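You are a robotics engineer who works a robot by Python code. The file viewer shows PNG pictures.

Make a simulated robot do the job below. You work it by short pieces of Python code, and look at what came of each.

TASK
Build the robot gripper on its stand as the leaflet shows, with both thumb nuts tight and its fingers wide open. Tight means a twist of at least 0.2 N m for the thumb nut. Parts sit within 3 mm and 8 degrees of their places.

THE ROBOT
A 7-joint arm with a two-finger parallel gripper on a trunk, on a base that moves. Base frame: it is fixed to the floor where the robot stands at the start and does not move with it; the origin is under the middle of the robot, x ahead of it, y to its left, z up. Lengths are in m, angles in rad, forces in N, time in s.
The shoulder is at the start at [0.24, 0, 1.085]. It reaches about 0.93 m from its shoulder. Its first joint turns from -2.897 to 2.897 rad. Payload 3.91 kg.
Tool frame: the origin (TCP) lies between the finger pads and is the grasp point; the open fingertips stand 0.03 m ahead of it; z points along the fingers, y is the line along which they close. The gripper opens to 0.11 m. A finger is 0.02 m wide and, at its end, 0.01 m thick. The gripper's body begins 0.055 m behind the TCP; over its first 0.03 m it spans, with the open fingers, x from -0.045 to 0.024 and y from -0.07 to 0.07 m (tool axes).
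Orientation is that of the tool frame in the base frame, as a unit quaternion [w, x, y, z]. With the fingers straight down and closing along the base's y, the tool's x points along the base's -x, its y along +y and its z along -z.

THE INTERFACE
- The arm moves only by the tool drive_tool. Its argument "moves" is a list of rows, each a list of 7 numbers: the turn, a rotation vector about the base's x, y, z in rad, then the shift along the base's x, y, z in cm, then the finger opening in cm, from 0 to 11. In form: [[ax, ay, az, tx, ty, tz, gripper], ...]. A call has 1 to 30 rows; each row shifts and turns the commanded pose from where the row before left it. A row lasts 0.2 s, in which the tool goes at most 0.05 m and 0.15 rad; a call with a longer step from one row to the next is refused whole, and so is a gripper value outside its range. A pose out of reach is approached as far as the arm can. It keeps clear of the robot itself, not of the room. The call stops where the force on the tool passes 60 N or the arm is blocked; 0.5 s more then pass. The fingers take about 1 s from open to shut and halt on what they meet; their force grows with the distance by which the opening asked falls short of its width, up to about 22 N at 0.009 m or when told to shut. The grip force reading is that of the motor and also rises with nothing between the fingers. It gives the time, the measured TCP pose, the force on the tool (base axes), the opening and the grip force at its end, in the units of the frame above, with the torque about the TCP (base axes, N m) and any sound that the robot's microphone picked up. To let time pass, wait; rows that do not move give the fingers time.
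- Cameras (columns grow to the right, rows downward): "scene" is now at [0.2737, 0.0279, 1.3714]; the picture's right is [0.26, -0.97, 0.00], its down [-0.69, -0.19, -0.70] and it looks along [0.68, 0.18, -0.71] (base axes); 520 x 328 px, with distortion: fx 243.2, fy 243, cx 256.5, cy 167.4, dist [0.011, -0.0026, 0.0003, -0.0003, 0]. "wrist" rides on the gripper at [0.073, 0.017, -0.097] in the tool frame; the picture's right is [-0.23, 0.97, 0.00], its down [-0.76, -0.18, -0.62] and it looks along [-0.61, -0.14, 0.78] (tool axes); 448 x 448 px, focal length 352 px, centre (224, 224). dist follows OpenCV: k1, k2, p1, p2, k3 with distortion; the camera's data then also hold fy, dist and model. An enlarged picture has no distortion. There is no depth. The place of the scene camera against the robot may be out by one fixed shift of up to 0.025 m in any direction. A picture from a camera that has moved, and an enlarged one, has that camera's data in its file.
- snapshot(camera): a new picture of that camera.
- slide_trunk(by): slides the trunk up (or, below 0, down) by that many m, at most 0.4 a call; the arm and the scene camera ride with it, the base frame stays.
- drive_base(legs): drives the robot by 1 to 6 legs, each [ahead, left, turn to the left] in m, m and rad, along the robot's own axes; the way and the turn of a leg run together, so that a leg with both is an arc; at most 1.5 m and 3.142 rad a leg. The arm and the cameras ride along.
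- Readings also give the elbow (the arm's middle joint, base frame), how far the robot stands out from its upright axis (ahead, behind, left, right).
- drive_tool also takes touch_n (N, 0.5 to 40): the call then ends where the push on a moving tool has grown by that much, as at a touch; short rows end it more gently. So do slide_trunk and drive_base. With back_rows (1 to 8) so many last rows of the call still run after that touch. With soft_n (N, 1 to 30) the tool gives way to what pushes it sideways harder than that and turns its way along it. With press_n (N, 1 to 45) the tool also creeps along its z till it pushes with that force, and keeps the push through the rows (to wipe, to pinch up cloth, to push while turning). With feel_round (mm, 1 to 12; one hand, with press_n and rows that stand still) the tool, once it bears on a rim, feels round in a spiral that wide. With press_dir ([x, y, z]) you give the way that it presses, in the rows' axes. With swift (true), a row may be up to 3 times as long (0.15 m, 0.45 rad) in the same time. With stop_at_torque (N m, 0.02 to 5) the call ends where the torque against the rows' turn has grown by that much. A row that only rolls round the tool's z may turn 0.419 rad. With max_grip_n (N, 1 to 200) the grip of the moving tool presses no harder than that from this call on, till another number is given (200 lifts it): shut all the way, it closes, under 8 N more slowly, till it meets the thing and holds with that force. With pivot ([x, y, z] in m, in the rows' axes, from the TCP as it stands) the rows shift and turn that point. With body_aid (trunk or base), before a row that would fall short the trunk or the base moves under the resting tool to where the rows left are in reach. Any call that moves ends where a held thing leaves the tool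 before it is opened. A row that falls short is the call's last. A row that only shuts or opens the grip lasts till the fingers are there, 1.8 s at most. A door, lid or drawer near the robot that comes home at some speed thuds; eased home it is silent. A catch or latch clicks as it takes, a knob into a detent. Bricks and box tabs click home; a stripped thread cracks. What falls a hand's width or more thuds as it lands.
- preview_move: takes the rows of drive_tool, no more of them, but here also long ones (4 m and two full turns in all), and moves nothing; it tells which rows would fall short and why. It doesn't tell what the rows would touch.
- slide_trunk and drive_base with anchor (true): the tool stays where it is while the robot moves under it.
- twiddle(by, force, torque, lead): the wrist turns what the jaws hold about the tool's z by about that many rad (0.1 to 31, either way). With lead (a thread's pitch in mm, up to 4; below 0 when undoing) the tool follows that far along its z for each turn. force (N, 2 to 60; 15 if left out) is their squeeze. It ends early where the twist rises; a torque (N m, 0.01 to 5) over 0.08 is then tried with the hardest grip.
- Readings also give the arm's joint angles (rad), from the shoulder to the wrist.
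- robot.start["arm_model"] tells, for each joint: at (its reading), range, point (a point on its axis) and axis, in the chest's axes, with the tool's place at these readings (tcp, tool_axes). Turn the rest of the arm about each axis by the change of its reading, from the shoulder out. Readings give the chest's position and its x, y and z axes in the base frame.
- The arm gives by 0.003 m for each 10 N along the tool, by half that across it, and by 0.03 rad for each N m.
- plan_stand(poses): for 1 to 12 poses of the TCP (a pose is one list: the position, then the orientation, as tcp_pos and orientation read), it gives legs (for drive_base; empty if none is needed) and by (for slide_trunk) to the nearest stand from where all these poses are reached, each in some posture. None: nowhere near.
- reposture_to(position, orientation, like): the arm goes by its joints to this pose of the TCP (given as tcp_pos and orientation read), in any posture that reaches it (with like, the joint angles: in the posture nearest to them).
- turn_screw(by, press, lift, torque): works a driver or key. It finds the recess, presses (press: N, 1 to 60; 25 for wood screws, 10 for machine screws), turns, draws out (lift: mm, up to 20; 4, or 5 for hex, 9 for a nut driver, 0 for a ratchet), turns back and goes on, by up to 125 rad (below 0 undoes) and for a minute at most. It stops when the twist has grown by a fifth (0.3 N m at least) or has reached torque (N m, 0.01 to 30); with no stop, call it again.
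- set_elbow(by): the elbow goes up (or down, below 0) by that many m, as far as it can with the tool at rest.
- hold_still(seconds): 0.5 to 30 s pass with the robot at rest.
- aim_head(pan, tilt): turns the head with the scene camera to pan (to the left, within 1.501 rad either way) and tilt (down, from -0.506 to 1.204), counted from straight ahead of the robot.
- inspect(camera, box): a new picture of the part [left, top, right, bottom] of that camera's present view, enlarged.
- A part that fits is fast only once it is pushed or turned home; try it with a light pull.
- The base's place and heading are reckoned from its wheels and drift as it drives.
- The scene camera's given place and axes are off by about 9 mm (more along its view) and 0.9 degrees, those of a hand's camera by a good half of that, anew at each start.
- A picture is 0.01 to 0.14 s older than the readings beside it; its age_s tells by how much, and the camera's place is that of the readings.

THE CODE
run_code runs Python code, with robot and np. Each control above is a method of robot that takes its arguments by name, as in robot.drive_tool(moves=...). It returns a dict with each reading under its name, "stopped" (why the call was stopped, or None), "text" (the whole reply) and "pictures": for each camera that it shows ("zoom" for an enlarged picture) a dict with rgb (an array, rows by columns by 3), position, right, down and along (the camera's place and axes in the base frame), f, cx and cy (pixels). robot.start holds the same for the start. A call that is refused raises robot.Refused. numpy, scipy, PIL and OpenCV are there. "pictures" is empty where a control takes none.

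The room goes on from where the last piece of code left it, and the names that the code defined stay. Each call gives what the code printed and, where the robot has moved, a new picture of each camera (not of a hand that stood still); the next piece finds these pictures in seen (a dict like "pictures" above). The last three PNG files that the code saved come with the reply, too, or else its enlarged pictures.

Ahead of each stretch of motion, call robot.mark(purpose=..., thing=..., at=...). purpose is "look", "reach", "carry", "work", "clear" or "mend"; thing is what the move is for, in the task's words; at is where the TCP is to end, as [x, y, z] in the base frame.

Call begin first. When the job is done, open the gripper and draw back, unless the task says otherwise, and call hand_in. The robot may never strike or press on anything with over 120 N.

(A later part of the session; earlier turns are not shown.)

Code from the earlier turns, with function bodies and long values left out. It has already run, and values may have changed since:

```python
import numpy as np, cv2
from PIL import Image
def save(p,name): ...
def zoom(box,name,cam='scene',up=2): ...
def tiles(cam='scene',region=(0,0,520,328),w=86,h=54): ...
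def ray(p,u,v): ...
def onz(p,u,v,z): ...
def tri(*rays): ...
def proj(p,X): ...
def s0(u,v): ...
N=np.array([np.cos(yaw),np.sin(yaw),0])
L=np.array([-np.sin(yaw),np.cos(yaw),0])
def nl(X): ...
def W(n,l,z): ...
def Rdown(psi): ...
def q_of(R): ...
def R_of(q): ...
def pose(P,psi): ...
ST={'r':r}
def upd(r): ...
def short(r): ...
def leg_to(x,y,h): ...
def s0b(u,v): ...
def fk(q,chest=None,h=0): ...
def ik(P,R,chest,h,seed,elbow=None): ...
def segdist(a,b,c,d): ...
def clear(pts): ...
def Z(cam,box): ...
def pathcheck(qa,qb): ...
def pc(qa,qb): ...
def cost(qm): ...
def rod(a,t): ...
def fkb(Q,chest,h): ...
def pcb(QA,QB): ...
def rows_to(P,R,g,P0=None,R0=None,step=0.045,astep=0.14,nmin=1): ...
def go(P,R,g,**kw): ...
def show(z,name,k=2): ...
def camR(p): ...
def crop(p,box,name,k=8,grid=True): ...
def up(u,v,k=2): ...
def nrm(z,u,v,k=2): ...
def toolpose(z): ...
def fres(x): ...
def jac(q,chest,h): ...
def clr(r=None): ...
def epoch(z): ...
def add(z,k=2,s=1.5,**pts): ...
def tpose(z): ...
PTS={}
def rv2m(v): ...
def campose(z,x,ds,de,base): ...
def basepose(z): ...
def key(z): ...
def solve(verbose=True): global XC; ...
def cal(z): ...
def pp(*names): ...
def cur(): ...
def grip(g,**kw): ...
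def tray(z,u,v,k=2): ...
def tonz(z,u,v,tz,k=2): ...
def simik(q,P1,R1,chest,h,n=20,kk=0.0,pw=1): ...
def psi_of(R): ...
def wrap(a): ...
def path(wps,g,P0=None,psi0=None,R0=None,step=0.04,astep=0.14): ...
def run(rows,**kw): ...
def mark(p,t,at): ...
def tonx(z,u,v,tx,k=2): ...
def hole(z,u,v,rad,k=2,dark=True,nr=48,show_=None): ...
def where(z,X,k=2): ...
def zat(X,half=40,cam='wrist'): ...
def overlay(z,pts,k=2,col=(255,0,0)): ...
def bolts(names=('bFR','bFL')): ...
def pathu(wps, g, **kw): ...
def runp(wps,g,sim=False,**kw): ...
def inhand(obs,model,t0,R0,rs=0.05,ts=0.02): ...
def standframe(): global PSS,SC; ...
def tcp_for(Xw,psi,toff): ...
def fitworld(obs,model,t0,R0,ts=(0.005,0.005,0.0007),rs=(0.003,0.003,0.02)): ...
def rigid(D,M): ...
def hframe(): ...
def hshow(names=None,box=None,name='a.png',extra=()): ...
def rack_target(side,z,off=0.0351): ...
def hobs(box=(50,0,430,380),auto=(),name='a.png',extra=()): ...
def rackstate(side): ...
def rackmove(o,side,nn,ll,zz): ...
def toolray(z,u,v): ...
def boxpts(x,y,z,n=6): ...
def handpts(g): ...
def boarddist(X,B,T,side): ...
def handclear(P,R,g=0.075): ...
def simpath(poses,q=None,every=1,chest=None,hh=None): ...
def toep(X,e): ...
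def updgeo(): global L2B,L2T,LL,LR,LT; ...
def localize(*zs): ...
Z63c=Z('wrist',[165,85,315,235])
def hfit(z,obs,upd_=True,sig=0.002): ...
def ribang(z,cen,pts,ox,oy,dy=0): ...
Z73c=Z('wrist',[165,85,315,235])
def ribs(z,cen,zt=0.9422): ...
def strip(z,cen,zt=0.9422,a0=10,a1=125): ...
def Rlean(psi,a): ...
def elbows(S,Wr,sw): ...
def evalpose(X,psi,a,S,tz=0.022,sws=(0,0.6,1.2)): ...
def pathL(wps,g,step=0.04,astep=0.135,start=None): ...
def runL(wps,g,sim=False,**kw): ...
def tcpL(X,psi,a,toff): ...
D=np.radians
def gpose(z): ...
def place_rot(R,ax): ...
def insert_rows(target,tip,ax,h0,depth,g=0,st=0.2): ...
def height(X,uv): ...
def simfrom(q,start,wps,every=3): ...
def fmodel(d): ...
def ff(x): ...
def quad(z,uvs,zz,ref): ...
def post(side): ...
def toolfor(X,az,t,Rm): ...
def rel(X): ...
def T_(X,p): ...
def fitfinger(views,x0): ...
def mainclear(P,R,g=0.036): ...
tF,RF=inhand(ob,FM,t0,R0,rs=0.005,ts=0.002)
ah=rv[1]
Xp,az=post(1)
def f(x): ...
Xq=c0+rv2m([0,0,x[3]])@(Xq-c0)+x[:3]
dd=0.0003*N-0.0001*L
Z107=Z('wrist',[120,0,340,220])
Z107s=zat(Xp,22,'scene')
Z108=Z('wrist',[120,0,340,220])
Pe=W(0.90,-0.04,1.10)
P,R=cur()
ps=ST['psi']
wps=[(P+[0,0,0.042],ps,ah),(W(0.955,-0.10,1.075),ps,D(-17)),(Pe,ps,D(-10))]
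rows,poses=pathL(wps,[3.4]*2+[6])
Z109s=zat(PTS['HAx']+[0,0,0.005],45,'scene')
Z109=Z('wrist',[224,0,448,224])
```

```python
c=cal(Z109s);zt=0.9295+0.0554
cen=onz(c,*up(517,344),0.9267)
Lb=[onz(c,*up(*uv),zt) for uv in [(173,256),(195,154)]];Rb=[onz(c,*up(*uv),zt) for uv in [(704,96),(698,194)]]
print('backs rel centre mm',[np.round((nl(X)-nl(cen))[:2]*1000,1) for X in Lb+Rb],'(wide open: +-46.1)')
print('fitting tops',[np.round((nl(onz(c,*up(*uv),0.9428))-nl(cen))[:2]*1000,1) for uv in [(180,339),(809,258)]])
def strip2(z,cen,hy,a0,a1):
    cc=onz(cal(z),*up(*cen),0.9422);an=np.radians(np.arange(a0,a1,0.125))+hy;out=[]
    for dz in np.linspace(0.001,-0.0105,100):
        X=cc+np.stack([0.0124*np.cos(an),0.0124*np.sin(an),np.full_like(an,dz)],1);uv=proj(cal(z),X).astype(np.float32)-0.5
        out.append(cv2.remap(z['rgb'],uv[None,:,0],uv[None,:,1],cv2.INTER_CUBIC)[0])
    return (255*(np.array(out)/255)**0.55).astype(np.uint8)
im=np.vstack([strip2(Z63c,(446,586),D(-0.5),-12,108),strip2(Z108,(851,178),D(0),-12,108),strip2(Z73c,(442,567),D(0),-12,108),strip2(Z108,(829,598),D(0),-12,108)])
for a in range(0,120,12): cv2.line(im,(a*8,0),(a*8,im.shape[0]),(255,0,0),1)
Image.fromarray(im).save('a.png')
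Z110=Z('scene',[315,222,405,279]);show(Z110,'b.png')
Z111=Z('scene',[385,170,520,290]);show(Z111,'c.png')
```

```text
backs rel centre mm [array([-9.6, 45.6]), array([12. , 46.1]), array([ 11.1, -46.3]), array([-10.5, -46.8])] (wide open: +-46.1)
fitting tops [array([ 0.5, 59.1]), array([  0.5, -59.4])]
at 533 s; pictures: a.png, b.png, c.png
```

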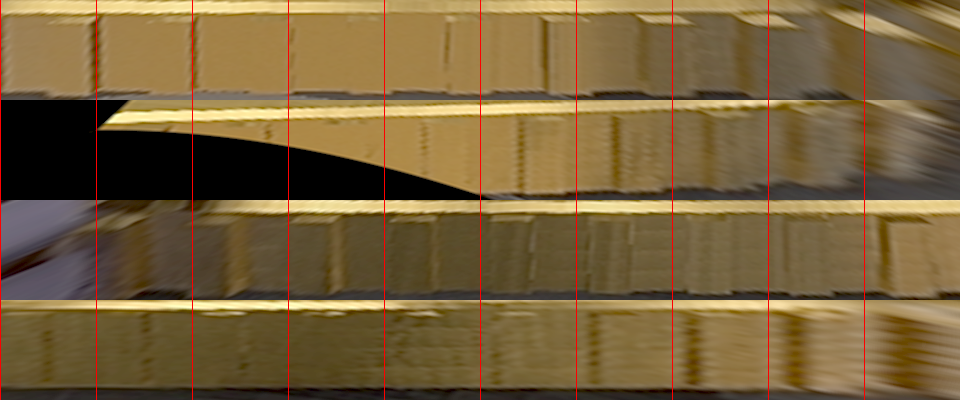

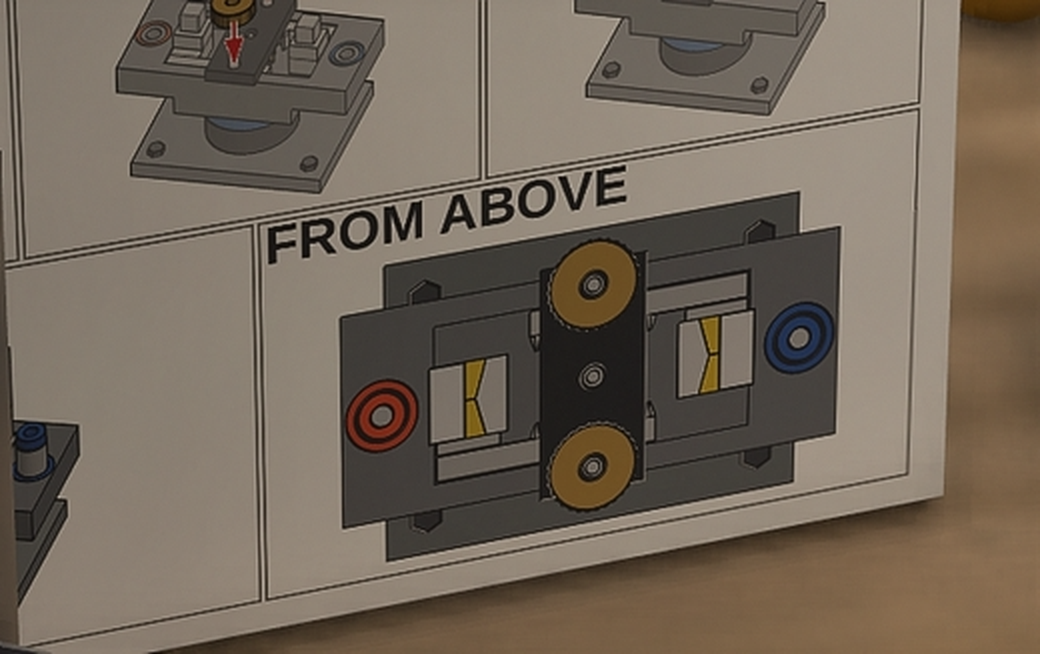

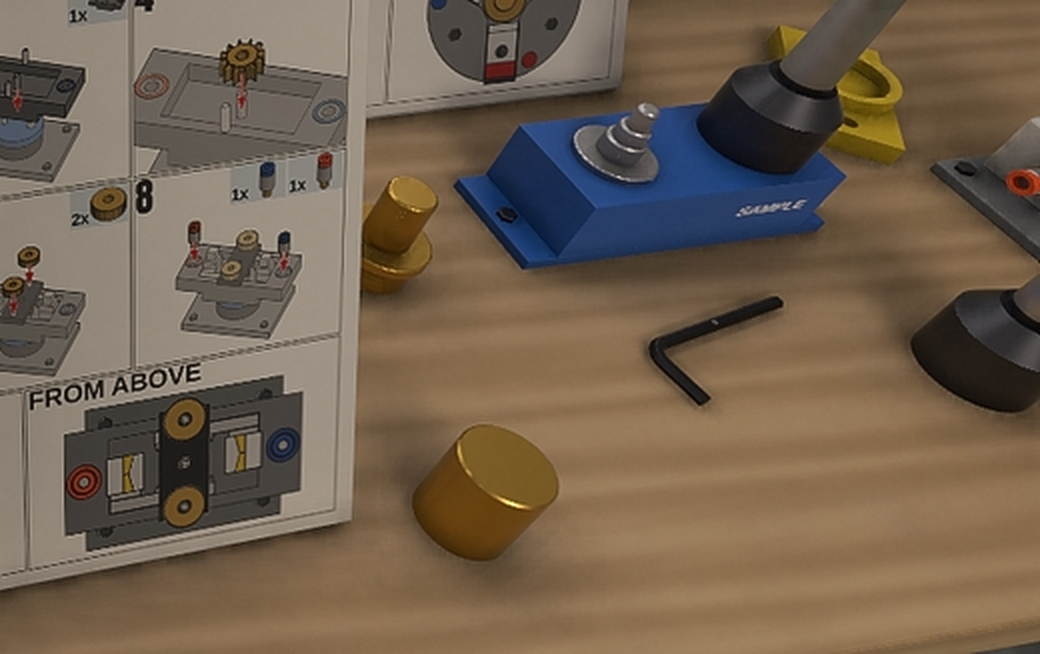

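Request:
hand_in()

```text
Handed in.
```

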